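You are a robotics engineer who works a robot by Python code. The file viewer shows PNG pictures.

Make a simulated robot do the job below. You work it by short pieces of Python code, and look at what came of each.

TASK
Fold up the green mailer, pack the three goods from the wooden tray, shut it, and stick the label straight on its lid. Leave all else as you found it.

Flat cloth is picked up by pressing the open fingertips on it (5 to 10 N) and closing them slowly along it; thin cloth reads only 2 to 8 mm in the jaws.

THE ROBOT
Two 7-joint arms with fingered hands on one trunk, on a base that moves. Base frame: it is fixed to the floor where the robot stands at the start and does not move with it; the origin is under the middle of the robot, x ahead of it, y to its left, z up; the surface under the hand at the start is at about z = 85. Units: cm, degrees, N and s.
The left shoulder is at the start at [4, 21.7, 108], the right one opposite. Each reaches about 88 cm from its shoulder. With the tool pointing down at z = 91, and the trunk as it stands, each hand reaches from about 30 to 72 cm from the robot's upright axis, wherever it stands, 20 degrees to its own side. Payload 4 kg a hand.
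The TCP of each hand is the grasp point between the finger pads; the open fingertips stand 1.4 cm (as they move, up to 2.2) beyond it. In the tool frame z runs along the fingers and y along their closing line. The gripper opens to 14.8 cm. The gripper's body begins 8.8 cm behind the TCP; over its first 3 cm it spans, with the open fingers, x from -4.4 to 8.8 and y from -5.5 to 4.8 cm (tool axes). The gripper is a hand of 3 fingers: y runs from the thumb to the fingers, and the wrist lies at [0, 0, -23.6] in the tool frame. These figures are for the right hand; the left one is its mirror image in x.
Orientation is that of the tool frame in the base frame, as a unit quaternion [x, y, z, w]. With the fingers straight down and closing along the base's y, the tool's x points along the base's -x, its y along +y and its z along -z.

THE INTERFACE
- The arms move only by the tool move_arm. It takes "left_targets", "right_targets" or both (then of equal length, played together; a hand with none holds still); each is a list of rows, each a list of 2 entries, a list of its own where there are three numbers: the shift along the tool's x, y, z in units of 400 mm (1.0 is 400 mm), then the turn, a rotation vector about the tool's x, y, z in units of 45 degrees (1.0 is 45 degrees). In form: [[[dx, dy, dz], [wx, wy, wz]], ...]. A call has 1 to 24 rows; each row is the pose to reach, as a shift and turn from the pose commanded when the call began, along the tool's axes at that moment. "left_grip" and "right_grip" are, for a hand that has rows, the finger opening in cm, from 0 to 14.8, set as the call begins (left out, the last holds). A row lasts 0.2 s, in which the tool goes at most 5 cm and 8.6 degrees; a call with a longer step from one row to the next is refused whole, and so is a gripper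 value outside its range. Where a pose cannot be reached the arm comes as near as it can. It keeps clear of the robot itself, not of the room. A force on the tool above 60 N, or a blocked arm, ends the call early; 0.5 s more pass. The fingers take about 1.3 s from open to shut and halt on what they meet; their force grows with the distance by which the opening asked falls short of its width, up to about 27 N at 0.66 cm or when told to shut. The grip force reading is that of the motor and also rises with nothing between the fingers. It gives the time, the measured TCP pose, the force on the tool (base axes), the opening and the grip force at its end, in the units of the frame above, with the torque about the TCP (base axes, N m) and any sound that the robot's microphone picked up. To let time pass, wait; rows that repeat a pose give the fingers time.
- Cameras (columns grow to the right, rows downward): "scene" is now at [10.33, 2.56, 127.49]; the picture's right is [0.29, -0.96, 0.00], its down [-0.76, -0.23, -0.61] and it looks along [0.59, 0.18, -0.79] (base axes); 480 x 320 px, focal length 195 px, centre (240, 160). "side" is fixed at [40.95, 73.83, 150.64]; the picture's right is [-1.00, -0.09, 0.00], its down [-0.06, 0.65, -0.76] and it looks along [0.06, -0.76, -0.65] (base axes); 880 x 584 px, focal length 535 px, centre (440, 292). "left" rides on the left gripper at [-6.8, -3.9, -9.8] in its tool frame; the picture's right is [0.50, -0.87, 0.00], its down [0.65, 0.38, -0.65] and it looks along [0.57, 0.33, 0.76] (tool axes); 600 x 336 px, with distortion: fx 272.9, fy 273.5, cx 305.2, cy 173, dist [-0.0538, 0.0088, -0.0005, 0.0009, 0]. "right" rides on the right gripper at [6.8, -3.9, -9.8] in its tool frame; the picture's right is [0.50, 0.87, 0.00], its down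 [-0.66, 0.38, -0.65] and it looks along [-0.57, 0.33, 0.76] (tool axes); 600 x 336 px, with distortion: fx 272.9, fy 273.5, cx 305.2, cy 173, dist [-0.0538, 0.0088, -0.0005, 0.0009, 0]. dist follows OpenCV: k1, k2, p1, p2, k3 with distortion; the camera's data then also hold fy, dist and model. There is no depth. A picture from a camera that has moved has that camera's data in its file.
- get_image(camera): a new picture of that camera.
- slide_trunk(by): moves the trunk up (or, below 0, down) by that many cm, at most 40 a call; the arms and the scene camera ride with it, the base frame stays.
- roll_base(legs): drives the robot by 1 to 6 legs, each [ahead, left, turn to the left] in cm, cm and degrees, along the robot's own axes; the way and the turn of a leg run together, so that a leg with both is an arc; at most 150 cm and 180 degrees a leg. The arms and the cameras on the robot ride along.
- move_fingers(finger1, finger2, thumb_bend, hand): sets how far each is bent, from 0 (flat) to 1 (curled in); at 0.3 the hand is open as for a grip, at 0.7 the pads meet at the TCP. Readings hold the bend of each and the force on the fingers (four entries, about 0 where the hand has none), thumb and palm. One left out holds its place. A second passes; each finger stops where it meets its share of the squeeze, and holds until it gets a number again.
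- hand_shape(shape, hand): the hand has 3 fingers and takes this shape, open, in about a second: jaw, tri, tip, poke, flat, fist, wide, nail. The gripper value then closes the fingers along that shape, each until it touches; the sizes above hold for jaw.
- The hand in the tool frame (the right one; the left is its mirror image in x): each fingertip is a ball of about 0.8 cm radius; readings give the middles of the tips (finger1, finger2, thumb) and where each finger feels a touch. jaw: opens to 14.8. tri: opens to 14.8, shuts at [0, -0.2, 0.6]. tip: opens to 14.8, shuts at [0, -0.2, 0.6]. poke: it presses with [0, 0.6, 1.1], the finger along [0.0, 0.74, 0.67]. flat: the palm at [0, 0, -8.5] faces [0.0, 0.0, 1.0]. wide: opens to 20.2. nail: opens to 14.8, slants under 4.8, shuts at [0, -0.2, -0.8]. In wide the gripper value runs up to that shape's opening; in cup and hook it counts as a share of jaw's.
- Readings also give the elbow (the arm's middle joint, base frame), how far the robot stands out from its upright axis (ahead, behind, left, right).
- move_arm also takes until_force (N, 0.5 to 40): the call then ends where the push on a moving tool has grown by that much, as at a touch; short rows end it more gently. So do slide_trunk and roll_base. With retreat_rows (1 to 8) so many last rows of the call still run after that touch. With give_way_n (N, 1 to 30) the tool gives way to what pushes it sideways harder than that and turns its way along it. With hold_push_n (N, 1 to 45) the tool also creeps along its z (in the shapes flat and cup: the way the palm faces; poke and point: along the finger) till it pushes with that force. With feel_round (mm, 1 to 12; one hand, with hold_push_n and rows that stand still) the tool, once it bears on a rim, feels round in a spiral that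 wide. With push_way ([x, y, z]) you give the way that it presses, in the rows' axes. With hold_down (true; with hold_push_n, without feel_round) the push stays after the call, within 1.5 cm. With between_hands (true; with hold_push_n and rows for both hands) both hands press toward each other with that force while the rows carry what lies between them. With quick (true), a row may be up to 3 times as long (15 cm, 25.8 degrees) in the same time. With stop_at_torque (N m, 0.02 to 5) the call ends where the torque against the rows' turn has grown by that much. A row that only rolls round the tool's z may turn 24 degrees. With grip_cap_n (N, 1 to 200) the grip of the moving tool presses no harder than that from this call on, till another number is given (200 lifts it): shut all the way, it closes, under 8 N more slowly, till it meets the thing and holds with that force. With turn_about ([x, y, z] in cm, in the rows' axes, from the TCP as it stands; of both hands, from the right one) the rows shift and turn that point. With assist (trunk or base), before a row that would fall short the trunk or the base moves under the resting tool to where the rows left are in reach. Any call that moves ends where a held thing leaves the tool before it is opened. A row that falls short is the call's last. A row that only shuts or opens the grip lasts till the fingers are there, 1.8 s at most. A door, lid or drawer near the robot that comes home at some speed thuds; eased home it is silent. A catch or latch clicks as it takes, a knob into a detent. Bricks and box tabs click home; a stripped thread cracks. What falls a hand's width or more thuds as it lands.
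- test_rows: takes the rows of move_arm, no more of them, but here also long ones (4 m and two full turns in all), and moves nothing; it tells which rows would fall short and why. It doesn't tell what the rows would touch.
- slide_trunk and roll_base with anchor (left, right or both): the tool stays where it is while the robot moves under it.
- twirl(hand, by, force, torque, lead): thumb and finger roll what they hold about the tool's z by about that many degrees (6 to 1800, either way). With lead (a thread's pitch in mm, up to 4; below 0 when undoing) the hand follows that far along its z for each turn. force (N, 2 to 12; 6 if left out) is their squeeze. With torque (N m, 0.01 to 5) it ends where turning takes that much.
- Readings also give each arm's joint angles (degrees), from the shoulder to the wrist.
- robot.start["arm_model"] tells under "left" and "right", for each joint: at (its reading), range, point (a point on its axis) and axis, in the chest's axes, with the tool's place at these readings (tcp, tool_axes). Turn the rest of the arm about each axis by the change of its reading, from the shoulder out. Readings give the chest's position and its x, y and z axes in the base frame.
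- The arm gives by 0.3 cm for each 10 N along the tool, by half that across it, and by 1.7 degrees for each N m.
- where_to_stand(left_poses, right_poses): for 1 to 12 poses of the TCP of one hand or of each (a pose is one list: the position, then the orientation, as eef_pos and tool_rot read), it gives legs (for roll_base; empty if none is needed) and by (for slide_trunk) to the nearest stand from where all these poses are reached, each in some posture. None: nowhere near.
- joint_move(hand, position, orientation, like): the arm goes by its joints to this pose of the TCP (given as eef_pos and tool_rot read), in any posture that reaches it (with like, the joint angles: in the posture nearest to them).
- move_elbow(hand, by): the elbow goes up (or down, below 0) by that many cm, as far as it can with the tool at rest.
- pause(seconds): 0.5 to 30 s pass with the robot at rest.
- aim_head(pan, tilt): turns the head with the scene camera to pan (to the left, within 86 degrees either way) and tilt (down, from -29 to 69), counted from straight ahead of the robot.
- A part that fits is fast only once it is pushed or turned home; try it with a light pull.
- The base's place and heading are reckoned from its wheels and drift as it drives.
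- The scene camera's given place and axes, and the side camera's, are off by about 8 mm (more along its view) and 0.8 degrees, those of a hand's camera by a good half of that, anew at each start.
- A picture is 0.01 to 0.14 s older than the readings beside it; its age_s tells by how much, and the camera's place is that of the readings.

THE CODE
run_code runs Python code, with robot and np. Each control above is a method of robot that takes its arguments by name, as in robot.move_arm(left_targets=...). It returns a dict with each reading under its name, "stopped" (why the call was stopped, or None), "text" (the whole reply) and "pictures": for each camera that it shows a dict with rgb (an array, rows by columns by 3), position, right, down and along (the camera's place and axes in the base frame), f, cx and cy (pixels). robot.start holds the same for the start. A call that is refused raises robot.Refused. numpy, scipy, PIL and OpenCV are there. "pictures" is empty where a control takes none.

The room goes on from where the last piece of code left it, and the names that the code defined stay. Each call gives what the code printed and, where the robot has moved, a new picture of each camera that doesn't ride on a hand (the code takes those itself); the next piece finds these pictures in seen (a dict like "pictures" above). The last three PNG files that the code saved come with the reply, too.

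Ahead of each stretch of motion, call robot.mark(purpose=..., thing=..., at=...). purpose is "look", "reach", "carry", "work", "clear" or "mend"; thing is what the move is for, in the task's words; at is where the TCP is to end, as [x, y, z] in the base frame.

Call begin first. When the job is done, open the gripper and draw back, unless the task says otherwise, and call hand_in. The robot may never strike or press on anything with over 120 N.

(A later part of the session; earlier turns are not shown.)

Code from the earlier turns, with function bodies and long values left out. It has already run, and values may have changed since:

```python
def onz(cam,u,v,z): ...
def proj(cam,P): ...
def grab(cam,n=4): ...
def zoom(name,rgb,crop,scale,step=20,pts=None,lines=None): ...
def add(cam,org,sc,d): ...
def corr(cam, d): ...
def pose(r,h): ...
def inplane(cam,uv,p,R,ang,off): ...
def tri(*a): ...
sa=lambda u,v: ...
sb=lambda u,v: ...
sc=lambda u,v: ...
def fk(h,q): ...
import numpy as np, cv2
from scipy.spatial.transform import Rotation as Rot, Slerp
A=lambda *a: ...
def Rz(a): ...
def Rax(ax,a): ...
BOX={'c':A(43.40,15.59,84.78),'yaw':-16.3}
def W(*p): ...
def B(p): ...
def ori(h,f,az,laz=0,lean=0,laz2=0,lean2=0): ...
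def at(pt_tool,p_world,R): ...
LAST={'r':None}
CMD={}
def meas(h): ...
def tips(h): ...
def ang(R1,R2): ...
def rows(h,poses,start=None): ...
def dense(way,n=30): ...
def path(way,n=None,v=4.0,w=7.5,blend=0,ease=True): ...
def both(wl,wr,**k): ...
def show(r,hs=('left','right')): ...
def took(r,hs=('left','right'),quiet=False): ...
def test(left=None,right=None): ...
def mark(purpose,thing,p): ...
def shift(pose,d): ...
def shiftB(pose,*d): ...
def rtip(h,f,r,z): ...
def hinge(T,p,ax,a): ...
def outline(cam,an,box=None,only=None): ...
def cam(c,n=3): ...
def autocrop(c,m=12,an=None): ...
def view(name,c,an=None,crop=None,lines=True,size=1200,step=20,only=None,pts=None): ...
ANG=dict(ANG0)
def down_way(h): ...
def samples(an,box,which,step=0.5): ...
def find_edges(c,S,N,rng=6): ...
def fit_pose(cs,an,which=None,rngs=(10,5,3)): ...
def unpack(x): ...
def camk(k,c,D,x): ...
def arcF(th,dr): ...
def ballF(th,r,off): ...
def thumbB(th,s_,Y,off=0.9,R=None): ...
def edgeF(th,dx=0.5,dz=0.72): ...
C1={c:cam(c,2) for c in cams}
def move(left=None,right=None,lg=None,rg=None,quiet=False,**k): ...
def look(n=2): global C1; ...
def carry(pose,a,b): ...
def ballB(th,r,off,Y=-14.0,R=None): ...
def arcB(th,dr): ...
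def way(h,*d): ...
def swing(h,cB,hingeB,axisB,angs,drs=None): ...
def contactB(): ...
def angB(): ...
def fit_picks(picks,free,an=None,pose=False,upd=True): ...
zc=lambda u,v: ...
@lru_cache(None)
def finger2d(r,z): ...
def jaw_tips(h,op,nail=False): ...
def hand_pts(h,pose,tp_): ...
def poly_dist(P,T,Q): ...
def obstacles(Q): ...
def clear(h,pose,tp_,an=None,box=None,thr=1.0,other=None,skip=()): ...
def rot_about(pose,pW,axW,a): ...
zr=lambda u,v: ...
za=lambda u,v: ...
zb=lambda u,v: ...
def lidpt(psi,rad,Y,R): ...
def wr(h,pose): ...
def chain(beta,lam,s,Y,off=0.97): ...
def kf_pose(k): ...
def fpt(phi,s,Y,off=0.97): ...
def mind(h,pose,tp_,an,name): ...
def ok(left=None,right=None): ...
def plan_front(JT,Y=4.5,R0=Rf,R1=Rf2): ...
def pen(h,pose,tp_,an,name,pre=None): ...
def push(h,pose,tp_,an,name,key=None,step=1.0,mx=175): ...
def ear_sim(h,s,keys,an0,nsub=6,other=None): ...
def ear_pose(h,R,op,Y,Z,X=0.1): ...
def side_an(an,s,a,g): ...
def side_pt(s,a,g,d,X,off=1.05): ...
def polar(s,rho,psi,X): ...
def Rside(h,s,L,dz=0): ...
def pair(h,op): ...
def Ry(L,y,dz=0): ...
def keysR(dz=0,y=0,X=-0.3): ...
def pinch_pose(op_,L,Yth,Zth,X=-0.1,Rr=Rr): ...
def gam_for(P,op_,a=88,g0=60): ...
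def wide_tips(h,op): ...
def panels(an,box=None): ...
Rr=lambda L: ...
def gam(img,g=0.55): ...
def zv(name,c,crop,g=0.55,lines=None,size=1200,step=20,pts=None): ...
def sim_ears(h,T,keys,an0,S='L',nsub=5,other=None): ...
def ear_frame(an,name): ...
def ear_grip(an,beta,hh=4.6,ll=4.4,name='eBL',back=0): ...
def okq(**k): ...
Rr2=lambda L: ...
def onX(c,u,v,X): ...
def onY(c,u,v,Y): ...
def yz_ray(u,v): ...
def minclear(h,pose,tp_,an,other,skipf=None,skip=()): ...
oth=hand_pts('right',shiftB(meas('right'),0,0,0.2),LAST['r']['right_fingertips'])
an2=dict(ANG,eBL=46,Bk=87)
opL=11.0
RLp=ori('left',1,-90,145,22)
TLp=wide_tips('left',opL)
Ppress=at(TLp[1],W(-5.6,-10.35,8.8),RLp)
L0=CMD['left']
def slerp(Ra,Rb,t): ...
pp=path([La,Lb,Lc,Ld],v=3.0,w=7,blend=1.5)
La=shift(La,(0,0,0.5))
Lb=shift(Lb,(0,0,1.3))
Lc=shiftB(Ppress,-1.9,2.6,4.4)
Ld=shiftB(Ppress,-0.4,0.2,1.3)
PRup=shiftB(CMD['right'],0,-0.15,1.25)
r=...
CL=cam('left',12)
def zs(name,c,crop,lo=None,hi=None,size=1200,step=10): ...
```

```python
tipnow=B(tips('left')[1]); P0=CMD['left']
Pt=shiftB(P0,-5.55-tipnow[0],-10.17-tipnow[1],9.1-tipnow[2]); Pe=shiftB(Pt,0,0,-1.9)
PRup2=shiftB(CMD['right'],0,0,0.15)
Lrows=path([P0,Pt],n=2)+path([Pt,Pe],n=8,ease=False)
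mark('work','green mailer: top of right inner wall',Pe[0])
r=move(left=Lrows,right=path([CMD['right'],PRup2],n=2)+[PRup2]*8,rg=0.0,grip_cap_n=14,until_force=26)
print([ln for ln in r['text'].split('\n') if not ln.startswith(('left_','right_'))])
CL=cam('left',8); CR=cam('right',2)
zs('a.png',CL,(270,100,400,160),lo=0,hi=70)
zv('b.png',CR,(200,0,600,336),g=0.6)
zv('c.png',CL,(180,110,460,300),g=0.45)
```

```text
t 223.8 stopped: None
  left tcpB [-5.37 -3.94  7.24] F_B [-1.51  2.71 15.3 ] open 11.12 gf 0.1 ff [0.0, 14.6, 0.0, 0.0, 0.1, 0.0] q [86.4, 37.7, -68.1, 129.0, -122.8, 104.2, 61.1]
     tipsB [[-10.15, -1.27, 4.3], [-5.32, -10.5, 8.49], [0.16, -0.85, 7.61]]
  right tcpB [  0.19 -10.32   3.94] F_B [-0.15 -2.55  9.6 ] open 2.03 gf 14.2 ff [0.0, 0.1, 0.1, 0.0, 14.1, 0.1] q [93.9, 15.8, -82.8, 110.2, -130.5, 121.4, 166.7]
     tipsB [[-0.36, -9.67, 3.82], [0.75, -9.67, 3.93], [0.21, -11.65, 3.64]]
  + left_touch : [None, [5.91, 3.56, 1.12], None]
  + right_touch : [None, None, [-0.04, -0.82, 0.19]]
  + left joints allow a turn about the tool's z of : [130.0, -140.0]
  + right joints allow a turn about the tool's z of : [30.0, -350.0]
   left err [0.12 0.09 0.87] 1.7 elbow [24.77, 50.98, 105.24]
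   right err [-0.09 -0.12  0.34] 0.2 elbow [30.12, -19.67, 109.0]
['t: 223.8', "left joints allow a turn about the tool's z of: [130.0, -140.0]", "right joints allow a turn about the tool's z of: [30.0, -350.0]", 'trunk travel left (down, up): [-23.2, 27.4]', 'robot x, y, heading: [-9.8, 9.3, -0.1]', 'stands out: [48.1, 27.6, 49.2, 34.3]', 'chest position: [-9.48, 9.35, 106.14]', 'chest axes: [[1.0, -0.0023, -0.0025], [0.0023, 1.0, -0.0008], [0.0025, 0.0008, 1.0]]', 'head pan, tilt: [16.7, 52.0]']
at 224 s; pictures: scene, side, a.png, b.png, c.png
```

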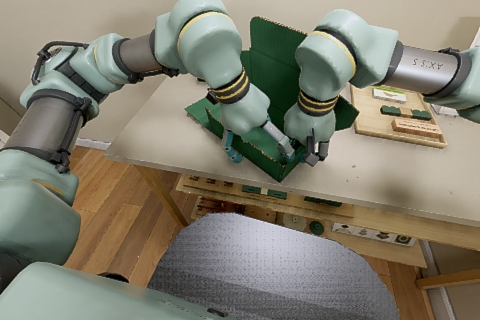

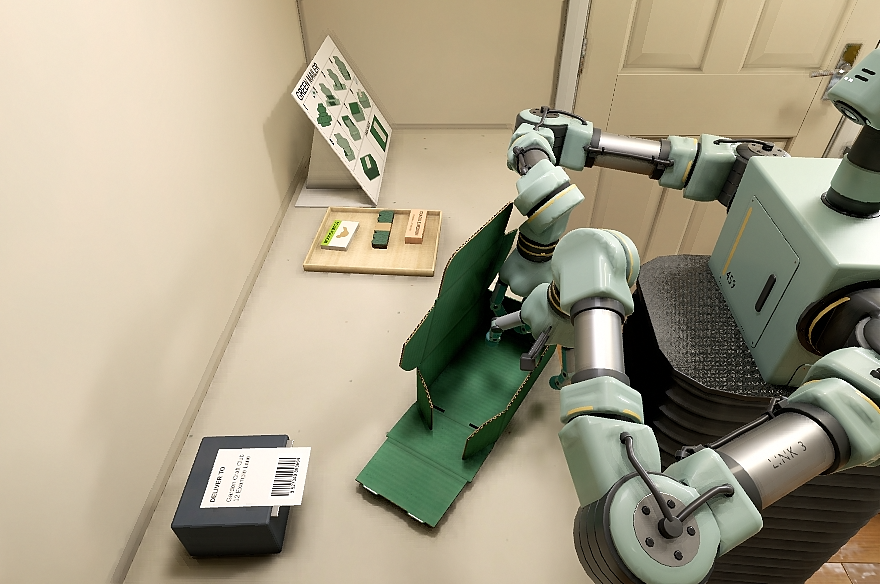

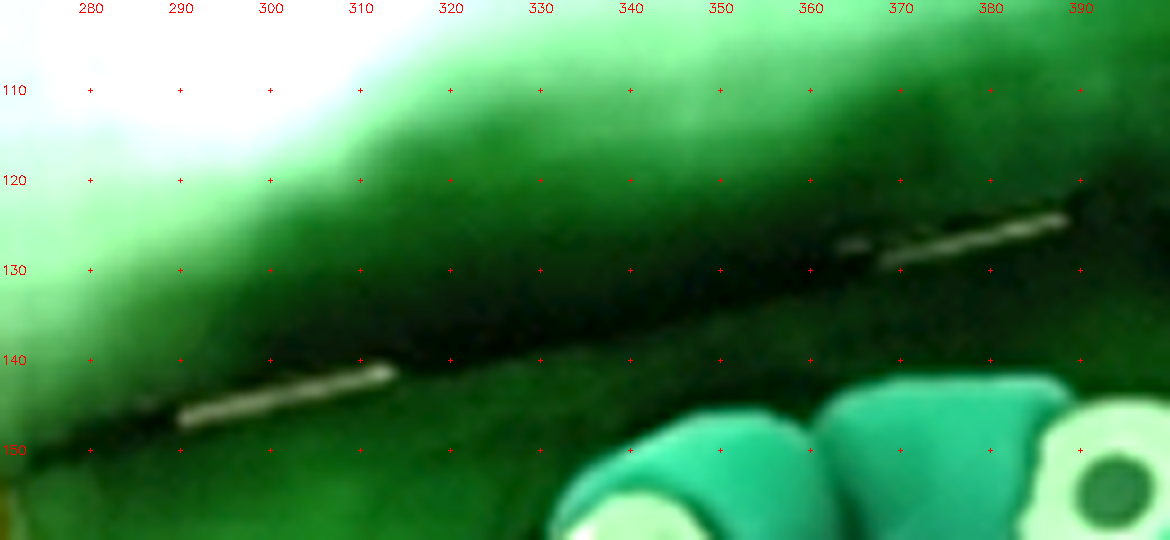

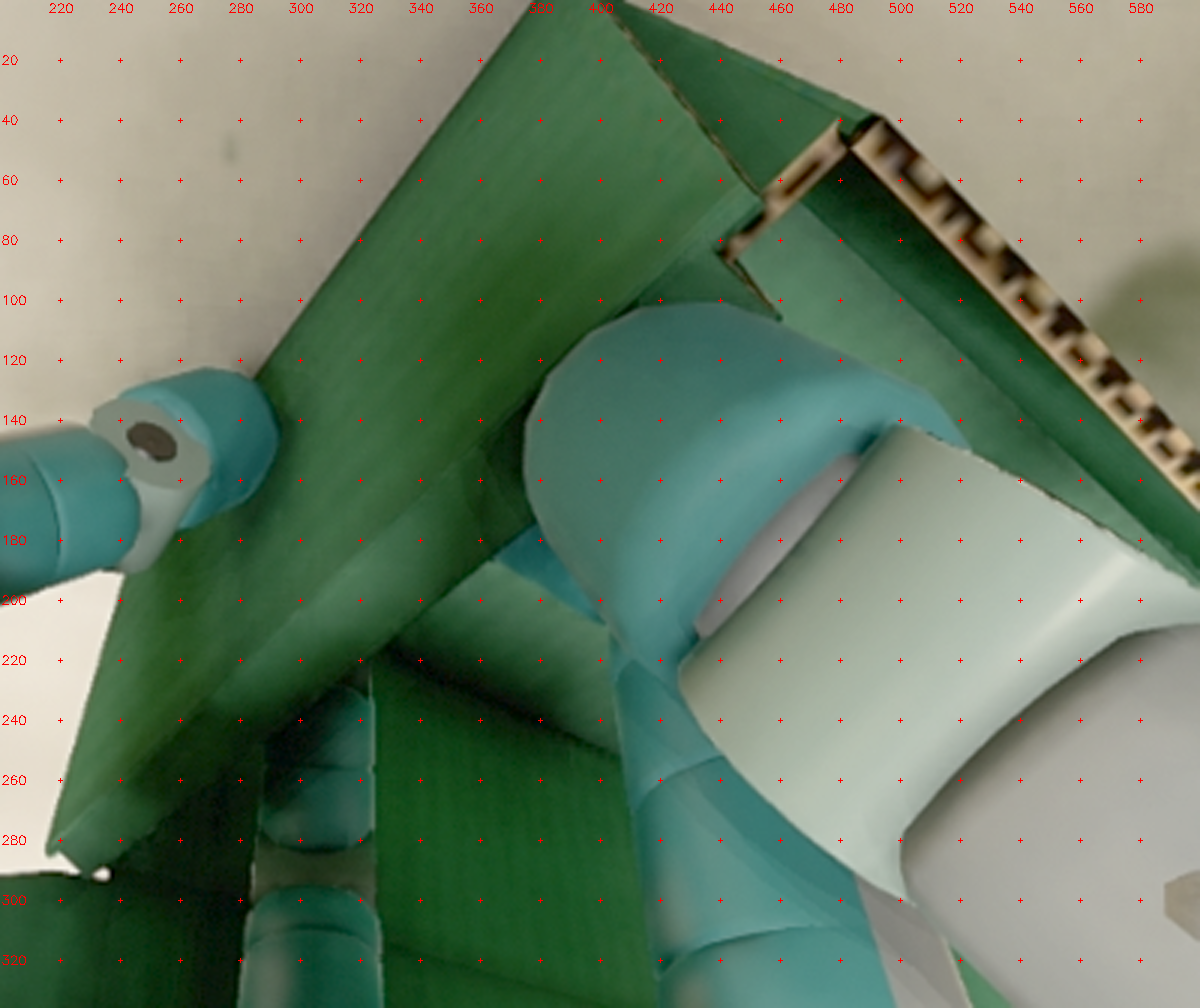

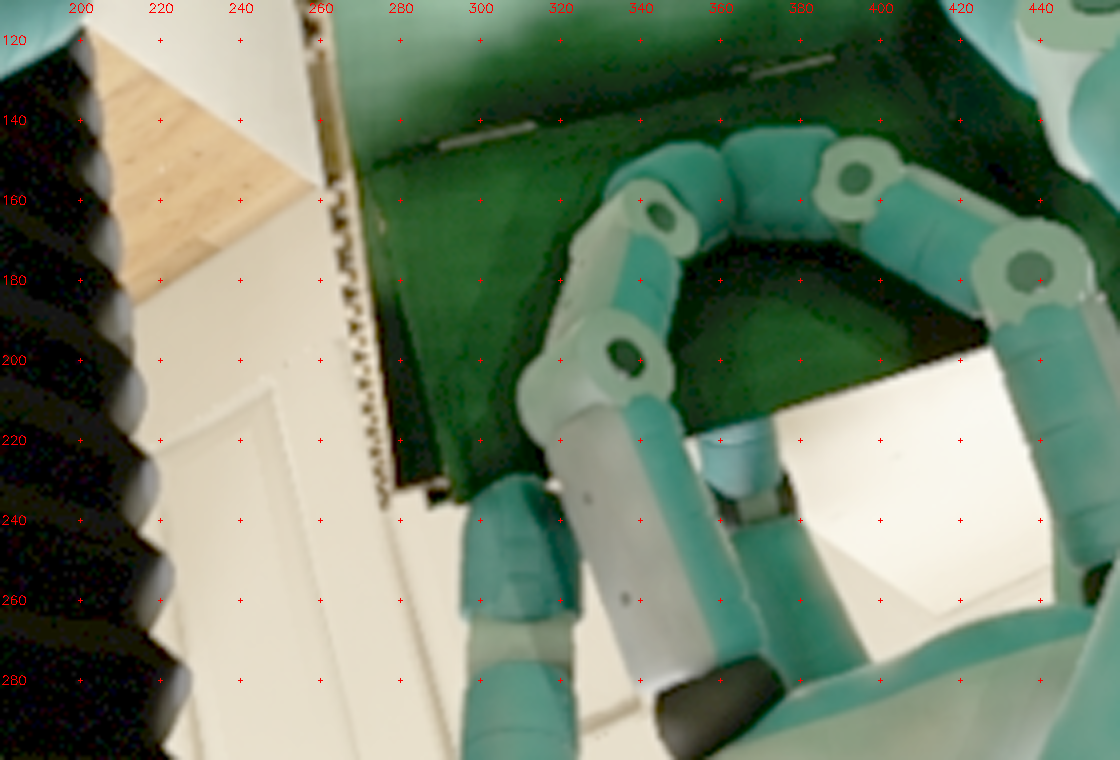

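```python
CMD['left']=Pe
Pe2=shiftB(Pe,-0.3,0.75,-1.05)
r=move(left=path([Pe,shiftB(Pe,-0.15,0.4,-0.2),Pe2],n=7,ease=False),until_force=20)
if not r['stopped']: CMD['left']=Pe2
show(r,('right',))
print([ln for ln in r['text'].split('\n') if not ln.startswith(('left_','right_'))])
CL=cam('left',8); CR=cam('right',2)
zs('a.png',CL,(270,110,400,170),lo=0,hi=70)
zv('b.png',CR,(200,0,600,336),g=0.6)
```

```text
t 225.9 stopped: None
  left tcpB [-5.57 -3.21  6.86] F_B [ 1.37 -1.77 26.3 ] open 11.31 gf 0.1 ff [0.0, 28.2, 0.1, 0.1, 0.1, 0.1] q [84.5, 39.8, -67.1, 129.4, -122.4, 102.3, 60.6]
     tipsB [[-10.33, -0.65, 3.8], [-5.46, -10.1, 8.52], [-0.06, -0.08, 7.18]]
  + left_touch : [None, [6.26, 3.75, 1.0], None]
  + right_touch : [None, [-0.28, 0.46, 0.14], [-0.04, -0.66, 0.25]]
  + left joints allow a turn about the tool's z of : [250.0, -140.0]
   left err [0.22 0.07 1.54] 3.4 elbow [24.41, 51.87, 104.33]
t 225.9 stopped: None
  right tcpB [  0.29 -10.25   3.83] F_B [0.29 2.06 9.3 ] open 2.03 gf 14.4 ff [0.0, 13.8, 0.0, 0.0, 12.2, 0.1] q [93.9, 15.6, -82.8, 110.0, -130.6, 121.3, 166.6]
     tipsB [[-0.26, -9.52, 3.75], [0.84, -9.6, 3.83], [0.31, -11.57, 3.53]]
  + left_touch : [None, [6.26, 3.75, 1.0], None]
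  + right_touch : [None, [-0.28, 0.46, 0.14], [-0.04, -0.66, 0.25]]
  + left joints allow a turn about the tool's z of : [250.0, -140.0]
['t: 225.9', "left joints allow a turn about the tool's z of: [250.0, -140.0]", 'trunk travel left (down, up): [-23.2, 27.4]', 'robot x, y, heading: [-9.8, 9.3, -0.1]', 'stands out: [48.3, 27.6, 50.3, 34.2]', 'chest position: [-9.52, 9.32, 106.15]', 'chest axes: [[1.0, -0.0023, -0.002], [0.0023, 1.0, -0.0006], [0.002, 0.0005, 1.0]]', 'head pan, tilt: [16.7, 52.0]']
at 226 s; pictures: scene, side, a.png, b.png
```

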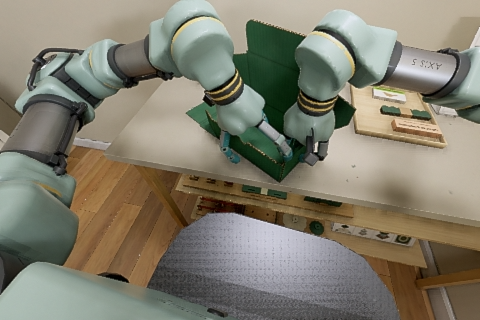

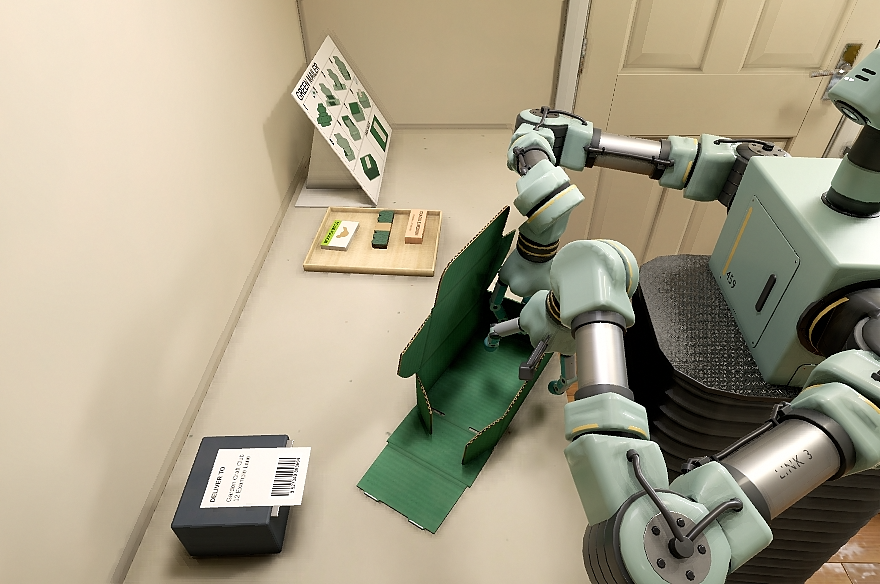

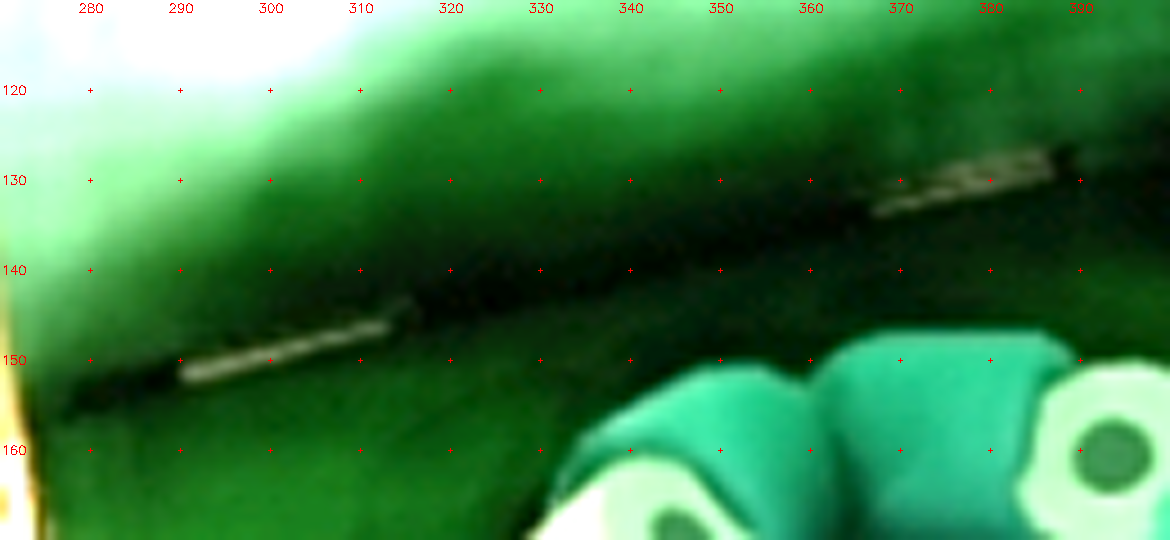

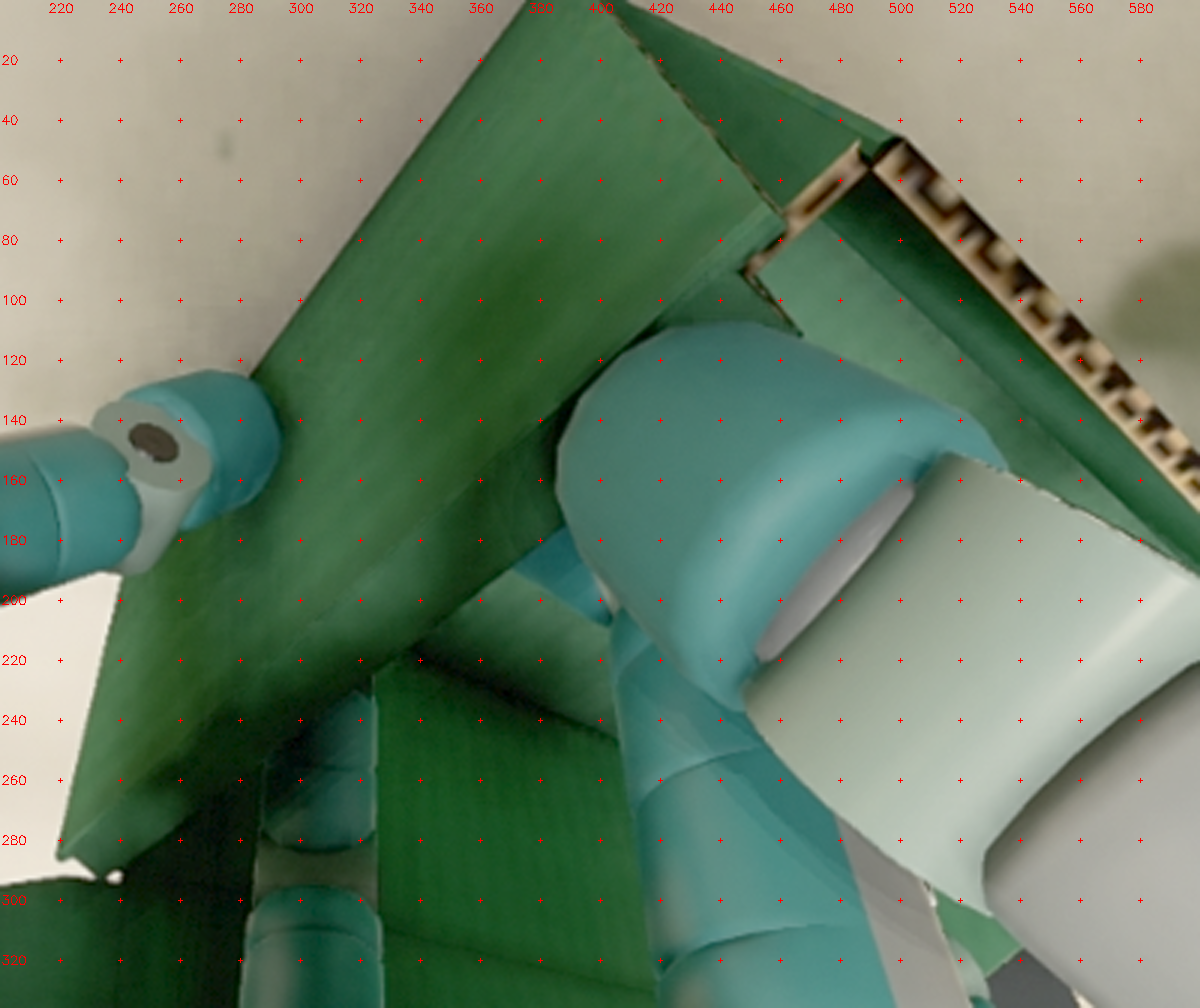

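```python
Pl=shiftB(Pt,0.05,0.0,-0.68)
mark('mend','green mailer: right inner wall tabs',Pl[0])
r=move(left=path([CMD['left'],Pl],n=3))
r=took(robot.move_fingers(finger1=0.645,finger2=0.645,hand='right'))
print(r['right_bend'],r['right_fingertips'])
print([ln for ln in r['text'].split('\n') if not ln.startswith(('left_','right_'))])
CL=cam('left',8); CR=cam('right',2)
zs('a.png',CL,(270,100,400,160),lo=0,hi=70)
zv('b.png',CR,(200,0,600,336),g=0.6)
zv('c.png',CL,(180,110,460,300),g=0.45)
```

```text
t 227.2 stopped: None
  left tcpB [-5.32 -3.96  8.25] F_B [ 2.73 -6.58 11.7 ] open 10.16 gf 0.1 ff [0.0, 13.3, 0.0, 0.0, 0.1, 0.0] q [88.0, 37.1, -67.7, 128.5, -122.2, 105.4, 61.5]
     tipsB [[-10.14, -1.31, 5.34], [-5.89, -8.94, 8.64], [0.17, -0.82, 8.63]]
  + left_touch : [None, [3.82, 3.6, 1.47], None]
  + right_touch : [[0.32, 0.54, 0.06], None, [-0.15, -0.69, 0.32]]
  + left joints allow a turn about the tool's z of : [120.0, -140.0]
   left err [0.12 0.06 0.66] 1.2 elbow [25.46, 50.45, 106.46]
t 228.8 stopped: None
  left tcpB [-5.3  -3.88  7.84] F_B [ 0.99 -0.61  0.1 ] open 10.79 gf 0.1 ff [0.0, 0.2, 0.0, 0.1, 0.0, 0.0] q [88.3, 36.9, -68.7, 129.0, -122.9, 106.0, 61.3]
     tipsB [[-10.11, -1.15, 5.01], [-5.61, -9.96, 8.47], [0.22, -0.78, 8.26]]
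  right tcpB [  0.4  -10.23   3.49] F_B [1.03 0.19 1.2 ] open 1.26 gf 2.3 ff [1.8, 0.1, 0.0, 0.1, 2.3, 0.0] q [93.5, 15.8, -82.9, 110.5, -130.7, 121.2, 167.0]
     tipsB [[-0.67, -9.07, 3.45], [2.1, -9.16, 3.08], [0.52, -11.58, 3.25]]
  + left_mean force : [-0.28, -0.83, 7.17]
  + right_mean force : [-0.51, -0.55, 3.12]
  + right_touch : [[1.17, 0.44, -0.15], None, [-0.14, -0.62, 0.34]]
[0.69, 0.63, 0.65] [[1.01, 1.22, -0.03], [-1.71, 0.97, 0.58], [-0.02, -1.35, 0.22]]
['t: 228.8', 'trunk travel left (down, up): [-23.2, 27.4]', 'robot x, y, heading: [-9.8, 9.31, -0.1]', 'stands out: [48.7, 27.6, 48.7, 34.3]', 'chest position: [-9.13, 9.27, 106.09]', 'chest axes: [[1.0, -0.0023, -0.0044], [0.0023, 1.0, -0.0005], [0.0044, 0.0005, 1.0]]', 'head pan, tilt: [16.7, 52.0]']
at 229 s; pictures: scene, side, a.png, b.png, c.png
```

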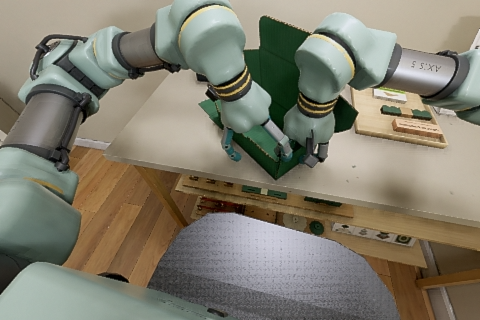

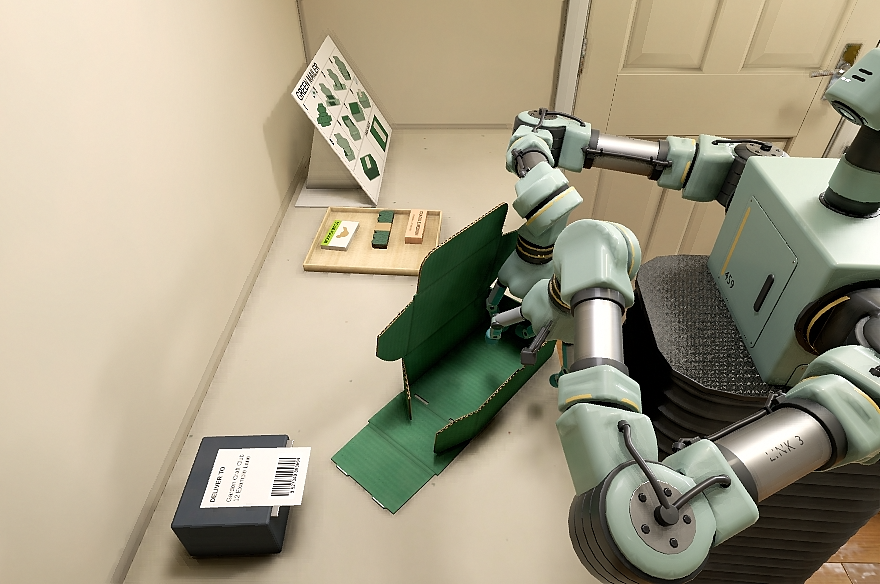

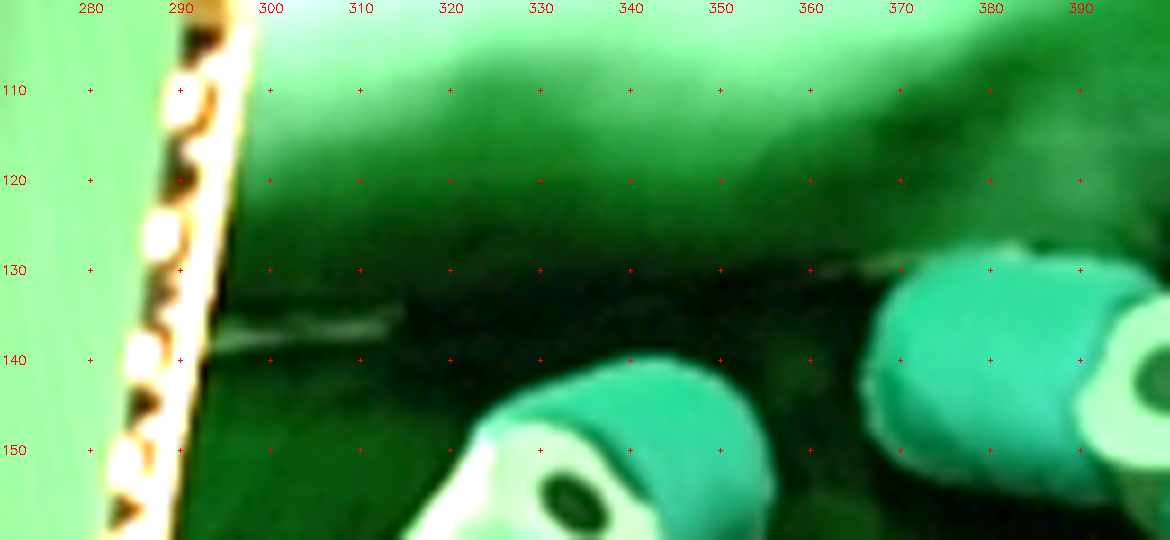

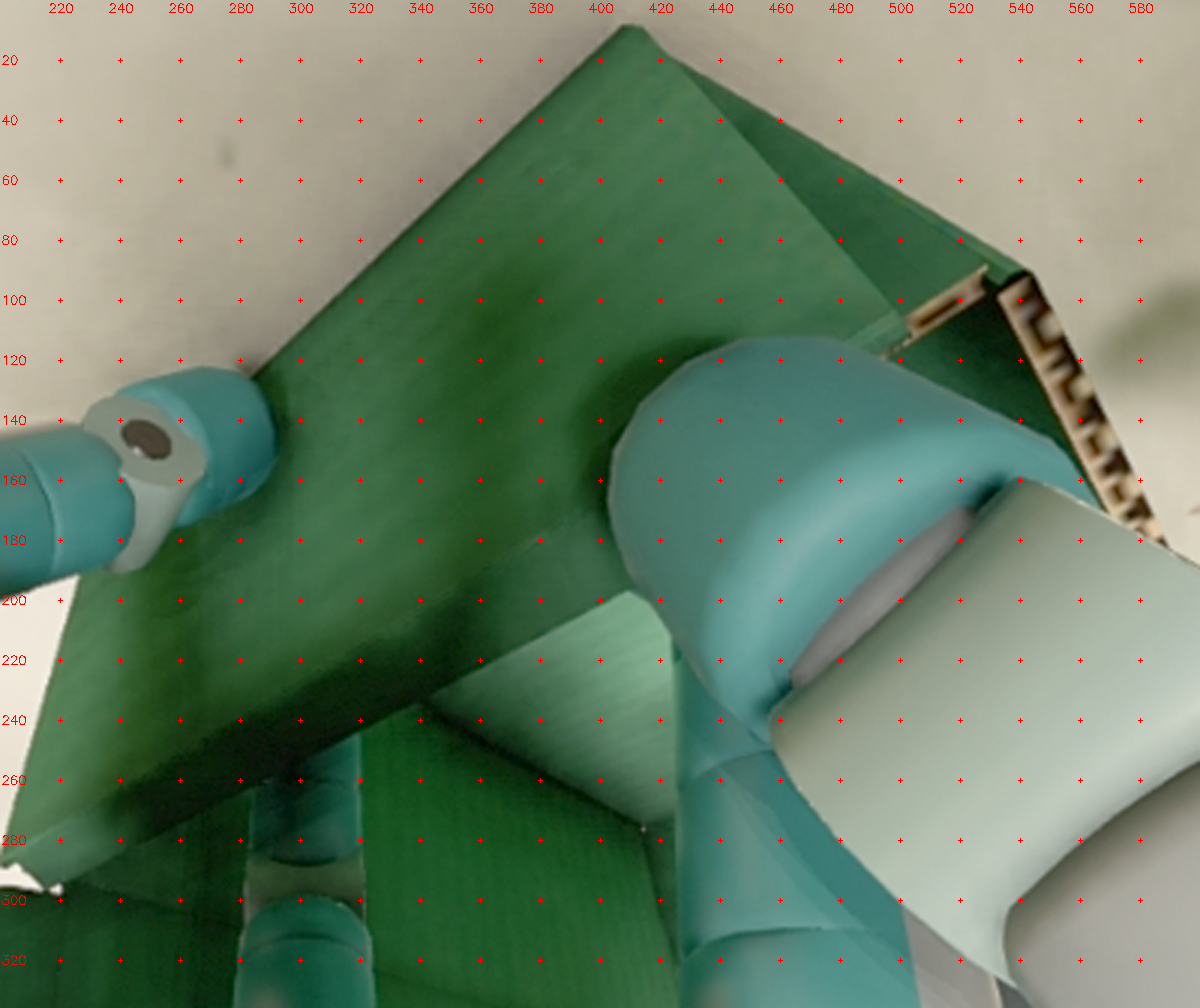

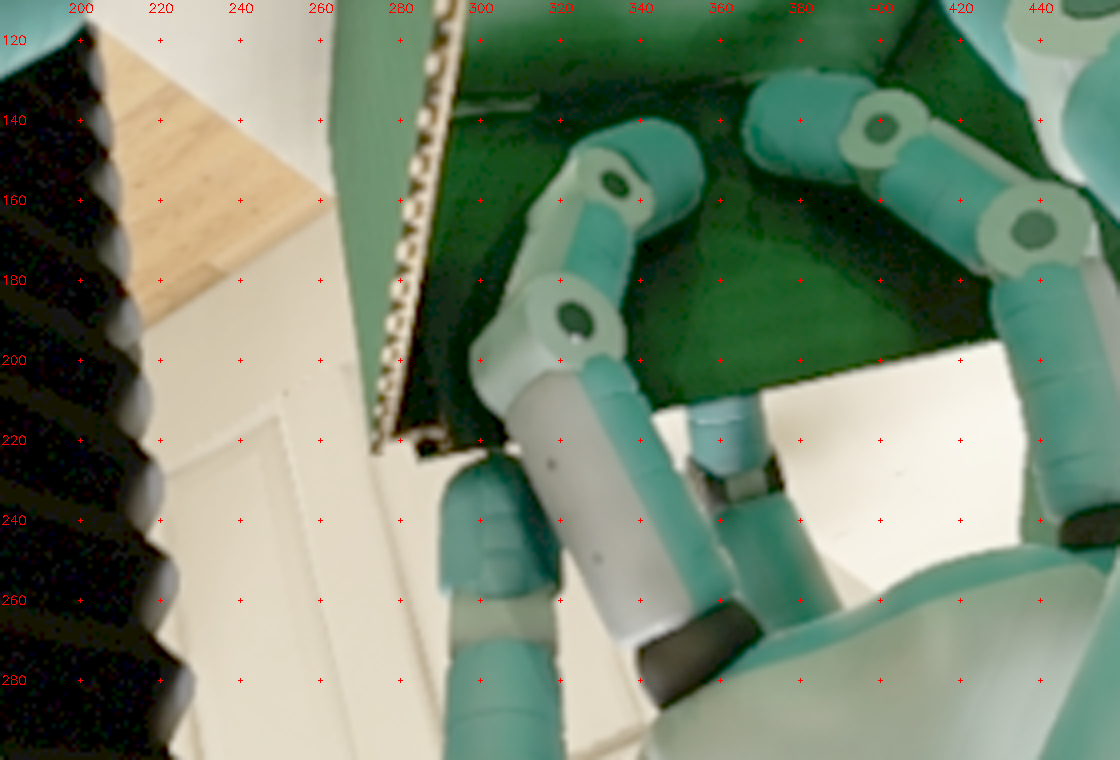

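```python
look(3)
old=dict(BOX); piv=W(0.3,-10.5,0)
def set_yaw_about(piv,dy):
    BOX['c']=piv+Rz(dy)@(BOX['c']-piv); BOX['yaw']+=dy
set_yaw_about(piv,-11)
ANG.update(eBL=46,Bk=87.5)
view('a.png',C1['side'],crop=(310,180,600,540)); view('b.png',C1['scene'],crop=(170,0,380,200))
```

```text
a.png crop (310, 180, 600, 540) scale 3
b.png crop (170, 0, 380, 200) scale 5
at 229 s; pictures: a.png, b.png
```

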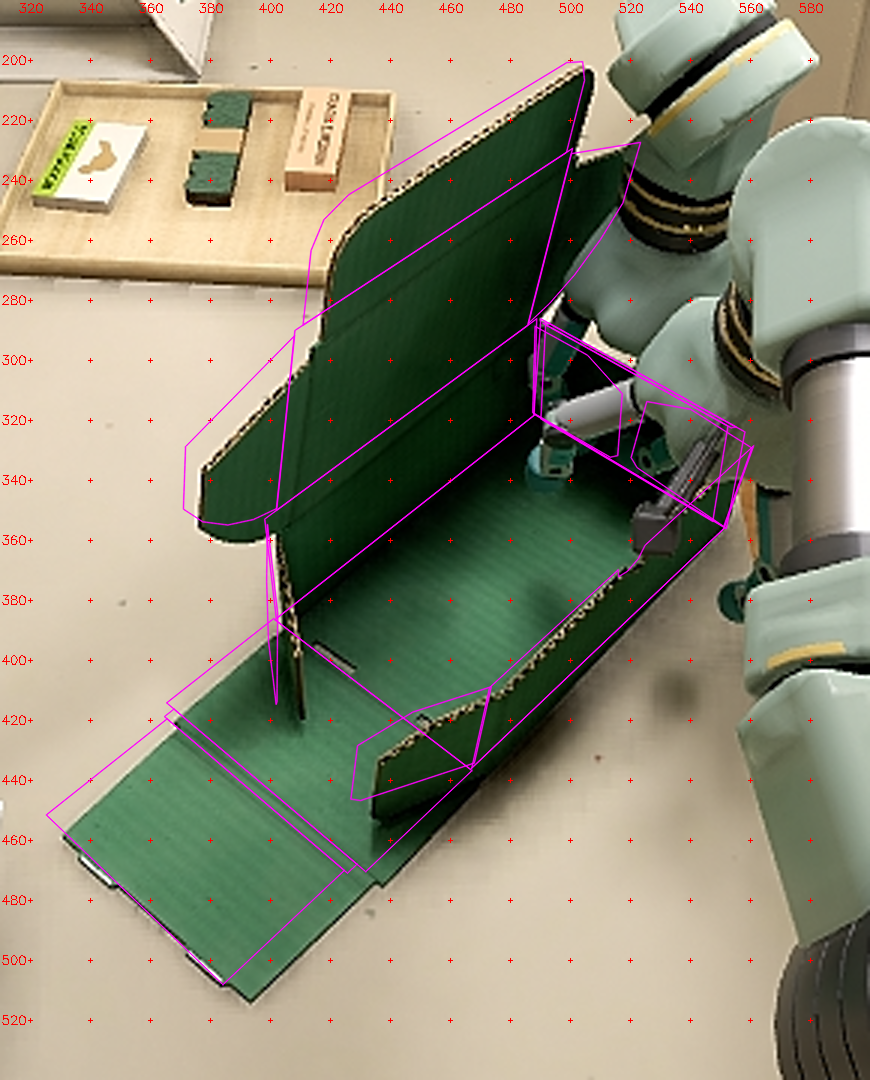

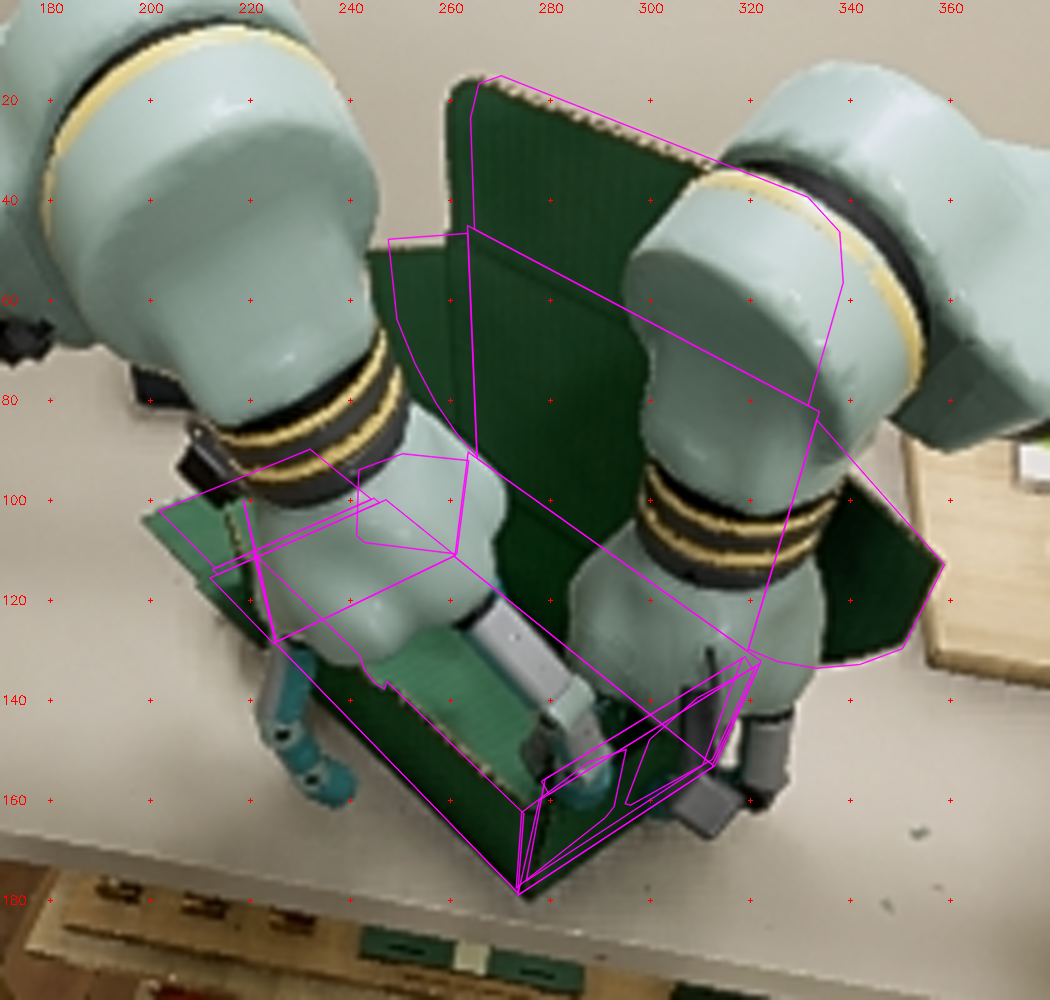

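```python
set_yaw_about(piv,2)
b=fit_pose([C1['side'],C1['scene']],ANG,which={'oL':[1,3],'iL':[1,2,3]}); BOX.update(b)
show(LAST['r'])
view('a.png',C1['side'],crop=(310,180,600,540)); 
zv('b.png',C1['right'],(180,0,600,336),g=0.6,lines=outline(C1['right'],ANG,only=['oR','sR','F','eFR','base']))
CL=cam('left',16); zs('c.png',CL,(285,118,395,152),lo=0,hi=60,step=5)
```

```text
fit [ 39.06  16.27 -36.3 ] n [49, 33] rms 0.64
t 228.8 stopped: None
  left tcpB [-6.2  -4.89  7.84] F_B [ 1.08 -0.45  0.1 ] open 10.79 gf 0.1 ff [0.0, 0.2, 0.0, 0.1, 0.0, 0.0] q [88.3, 36.9, -68.7, 129.0, -122.9, 106.0, 61.3]
     tipsB [[-11.37, -2.94, 5.01], [-5.56, -10.95, 8.47], [-1.23, -0.97, 8.26]]
  right tcpB [  0.43 -10.28   3.49] F_B [0.98 0.35 1.2 ] open 1.26 gf 2.3 ff [1.8, 0.1, 0.0, 0.1, 2.3, 0.0] q [93.5, 15.8, -82.9, 110.5, -130.7, 121.2, 167.0]
     tipsB [[-0.82, -9.3, 3.45], [1.94, -8.95, 3.08], [0.75, -11.59, 3.25]]
  + left_mean force : [-0.28, -0.83, 7.17]
  + right_mean force : [-0.51, -0.55, 3.12]
  + right_touch : [[1.17, 0.44, -0.15], None, [-0.14, -0.62, 0.34]]
a.png crop (310, 180, 600, 540) scale 3
at 229 s; pictures: a.png, b.png, c.png
```

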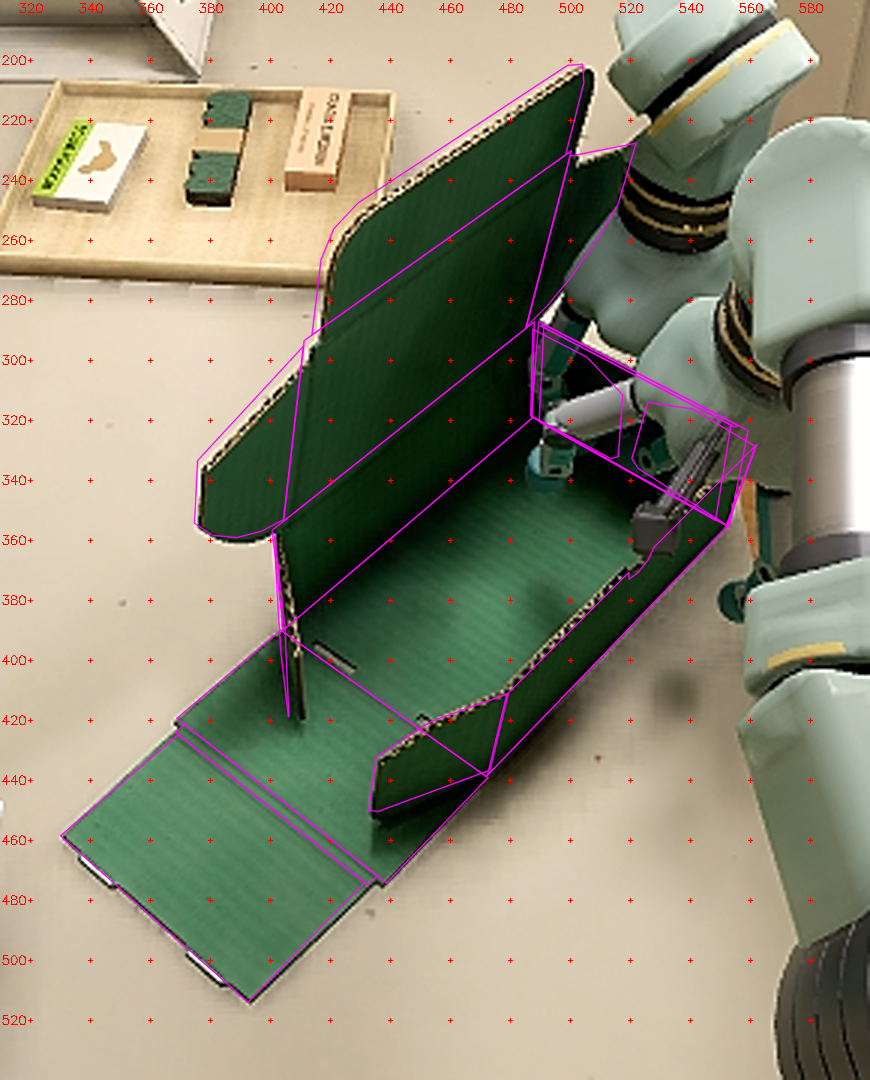

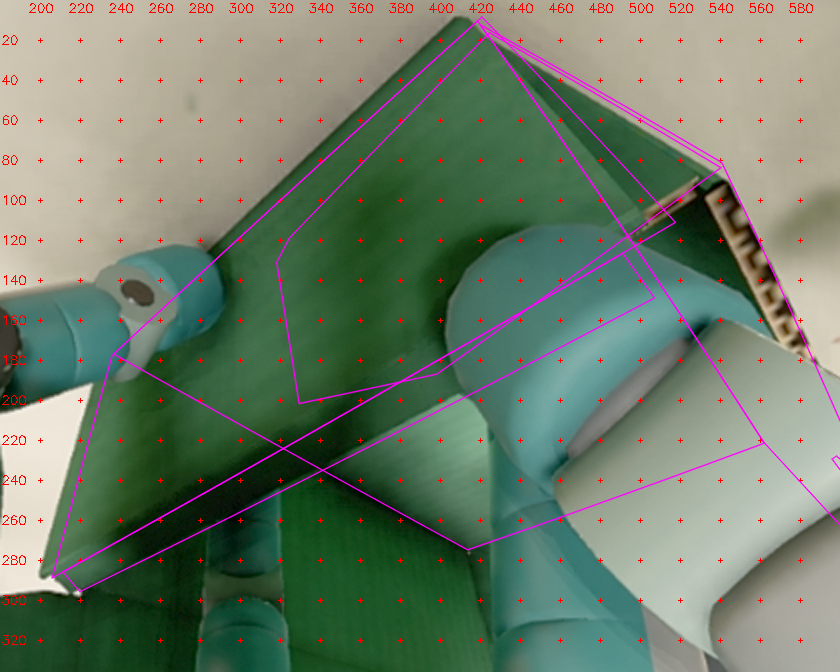

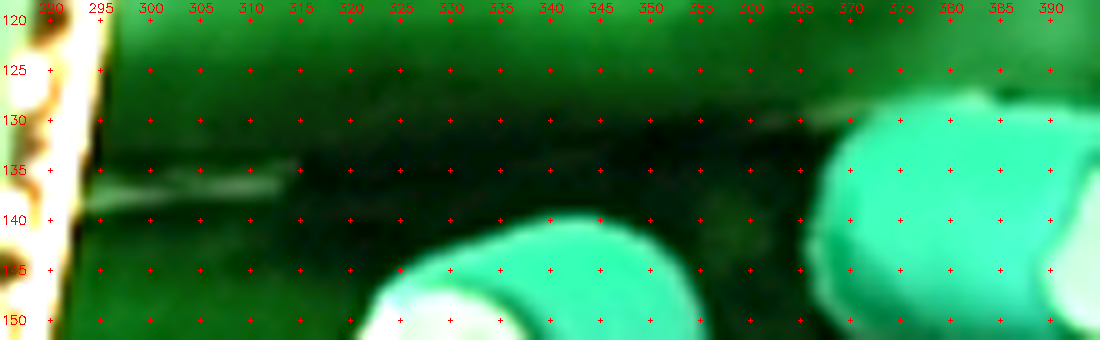

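```python
Rr3=ori('right',2,-90,-90,1,180,4)
PRo=pinch_pose(2.7,0,-11.72,3.1,0.1,lambda L:Rr3)
CMD['right']=meas('right'); CMD['left']=meas('left')
print(B(PRo[0]),B(CMD['right'][0]),ang(PRo[1],CMD['right'][1]),ok(right=[PRo]))
RLp=ori('left',1,-90+6,145+4,22); TLp=wide_tips('left',11.0)
Lh=at(TLp[1],W(-5.75,-10.2,9.6),RLp)
oth=hand_pts('right',PRo,wide_tips('right',2.7))
print(B(Lh[0]),ang(Lh[1],CMD['left'][1]),ok(left=[Lh]),clear('left',Lh,TLp,ANG,thr=1.3,other=oth))
print(clear('left',CMD['left'],TLp,ANG,thr=1.3,other=oth))
print(clear('right',PRo,wide_tips('right',2.7),ANG,thr=1.0))
```

```text
[ 0.06 -9.58  3.74] [  0.43 -10.28   3.49] 12.154803191750648 OK
[-6.36 -3.96  8.74] 3.18829487583317 OK f1_mid/hand 0.5 f1_dist/hand 0.7 f1_tip/sR 0.7 f1_tip/iR 0.7 f1_tip/oR 1.1 f1_dist/sR 1.2 f1_dist/iR 1.2
f1_tip/sR 0.1 f1_tip/oR 0.1 f1_tip/iR 0.2 f1_tip/eFR 0.5 f1_dist/sR 0.6 f1_dist/iR 0.6 f1_mid/hand 0.6 f1_dist/oR 0.6 f1_dist/eFR 1.0 f1_dist/hand 1.3
wrist/tuck -0.3 f2_tip/oR -0.0 f2_tip/iR 0.4 f2_dist/oR 0.4 f2_tip/eBR 0.5 f2_tip/eFR 0.6 f2_dist/iR 0.8 f0_tip/eFR 0.9 f1_tip/eBR 0.9 f2_dist/eBR 0.9 f1_tip/iR 0.9 f0_tip/iR 0.9 f2_dist/eFR 1.0
at 229 s; pictures: scene, side
```

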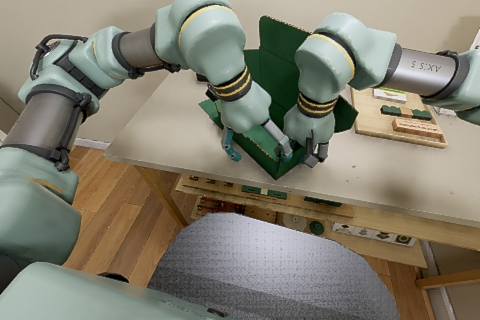

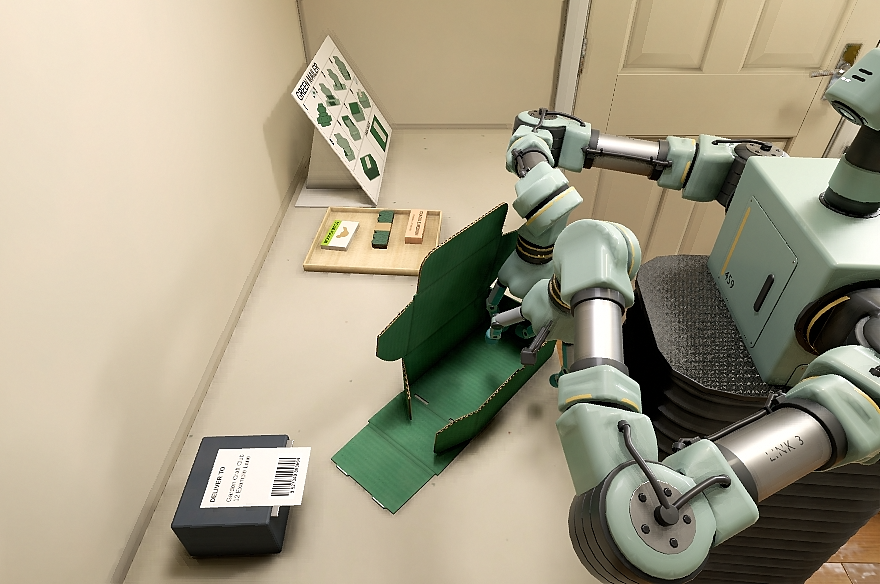

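```python
Rr3=ori('right',2,-90,-90,3,180,3)
PRo=pinch_pose(2.7,0,-11.75,3.1,0.35,lambda L:Rr3)
mark('mend','green mailer: right inner wall tabs',PRo[0])
r=move(left=path([CMD['left'],shiftB(CMD['left'],0,0.1,0.7),Lh],n=3),right=path([CMD['right'],PRo],n=3),rg=2.7)
print([ln for ln in r['text'].split('\n') if not ln.startswith(('left_','right_'))])
CL=cam('left',10); CR=cam('right',2)
zs('a.png',CL,(270,100,400,160),lo=0,hi=70)
zv('b.png',CR,(200,0,600,336),g=0.6)
zv('c.png',CL,(180,110,460,300),g=0.45)
```

```text
t 230.1 stopped: None
  left tcpB [-6.44 -3.91  8.52] F_B [-0.39 -0.66 -1.  ] open 11.04 gf 0.1 ff [0.1, 0.0, 0.0, 0.0, 0.0, 0.1] q [89.2, 38.2, -68.0, 126.6, -119.3, 105.9, 55.5]
     tipsB [[-11.54, -1.73, 5.72], [-5.84, -10.2, 9.35], [-1.28, -0.23, 8.84]]
  right tcpB [ 0.14 -9.79  3.81] F_B [ 0.17  0.62 -0.6 ] open 2.72 gf 0.1 ff [0.4, 1.1, 0.1, 0.1, 1.7, 0.1] q [89.0, 14.9, -76.5, 109.2, -137.0, 128.6, 173.7]
     tipsB [[-0.87, -8.57, 3.85], [1.88, -8.64, 3.21], [0.16, -11.29, 3.39]]
  + right_touch : [[1.22, 0.5, 0.07], [-1.71, 0.54, 0.7], [-0.08, -0.78, 0.42]]
  + left joints allow a turn about the tool's z of : [230.0, -150.0]
  + right joints allow a turn about the tool's z of : [20.0, -360.0]
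   left err [-0.07  0.05 -0.22] 0.3 elbow [24.89, 51.32, 106.84]
   right err [-0.18 -0.16 -0.  ] 0.3 elbow [30.43, -18.83, 106.24]
['t: 230.1', "left joints allow a turn about the tool's z of: [230.0, -150.0]", "right joints allow a turn about the tool's z of: [20.0, -360.0]", 'trunk travel left (down, up): [-23.2, 27.4]', 'robot x, y, heading: [-9.8, 9.31, -0.1]', 'stands out: [49.0, 27.6, 49.5, 34.2]', 'chest position: [-9.14, 9.29, 106.03]', 'chest axes: [[1.0, -0.0023, -0.0046], [0.0023, 1.0, -0.0008], [0.0046, 0.0008, 1.0]]', 'head pan, tilt: [16.7, 52.0]']
at 230 s; pictures: scene, side, a.png, b.png, c.png
```

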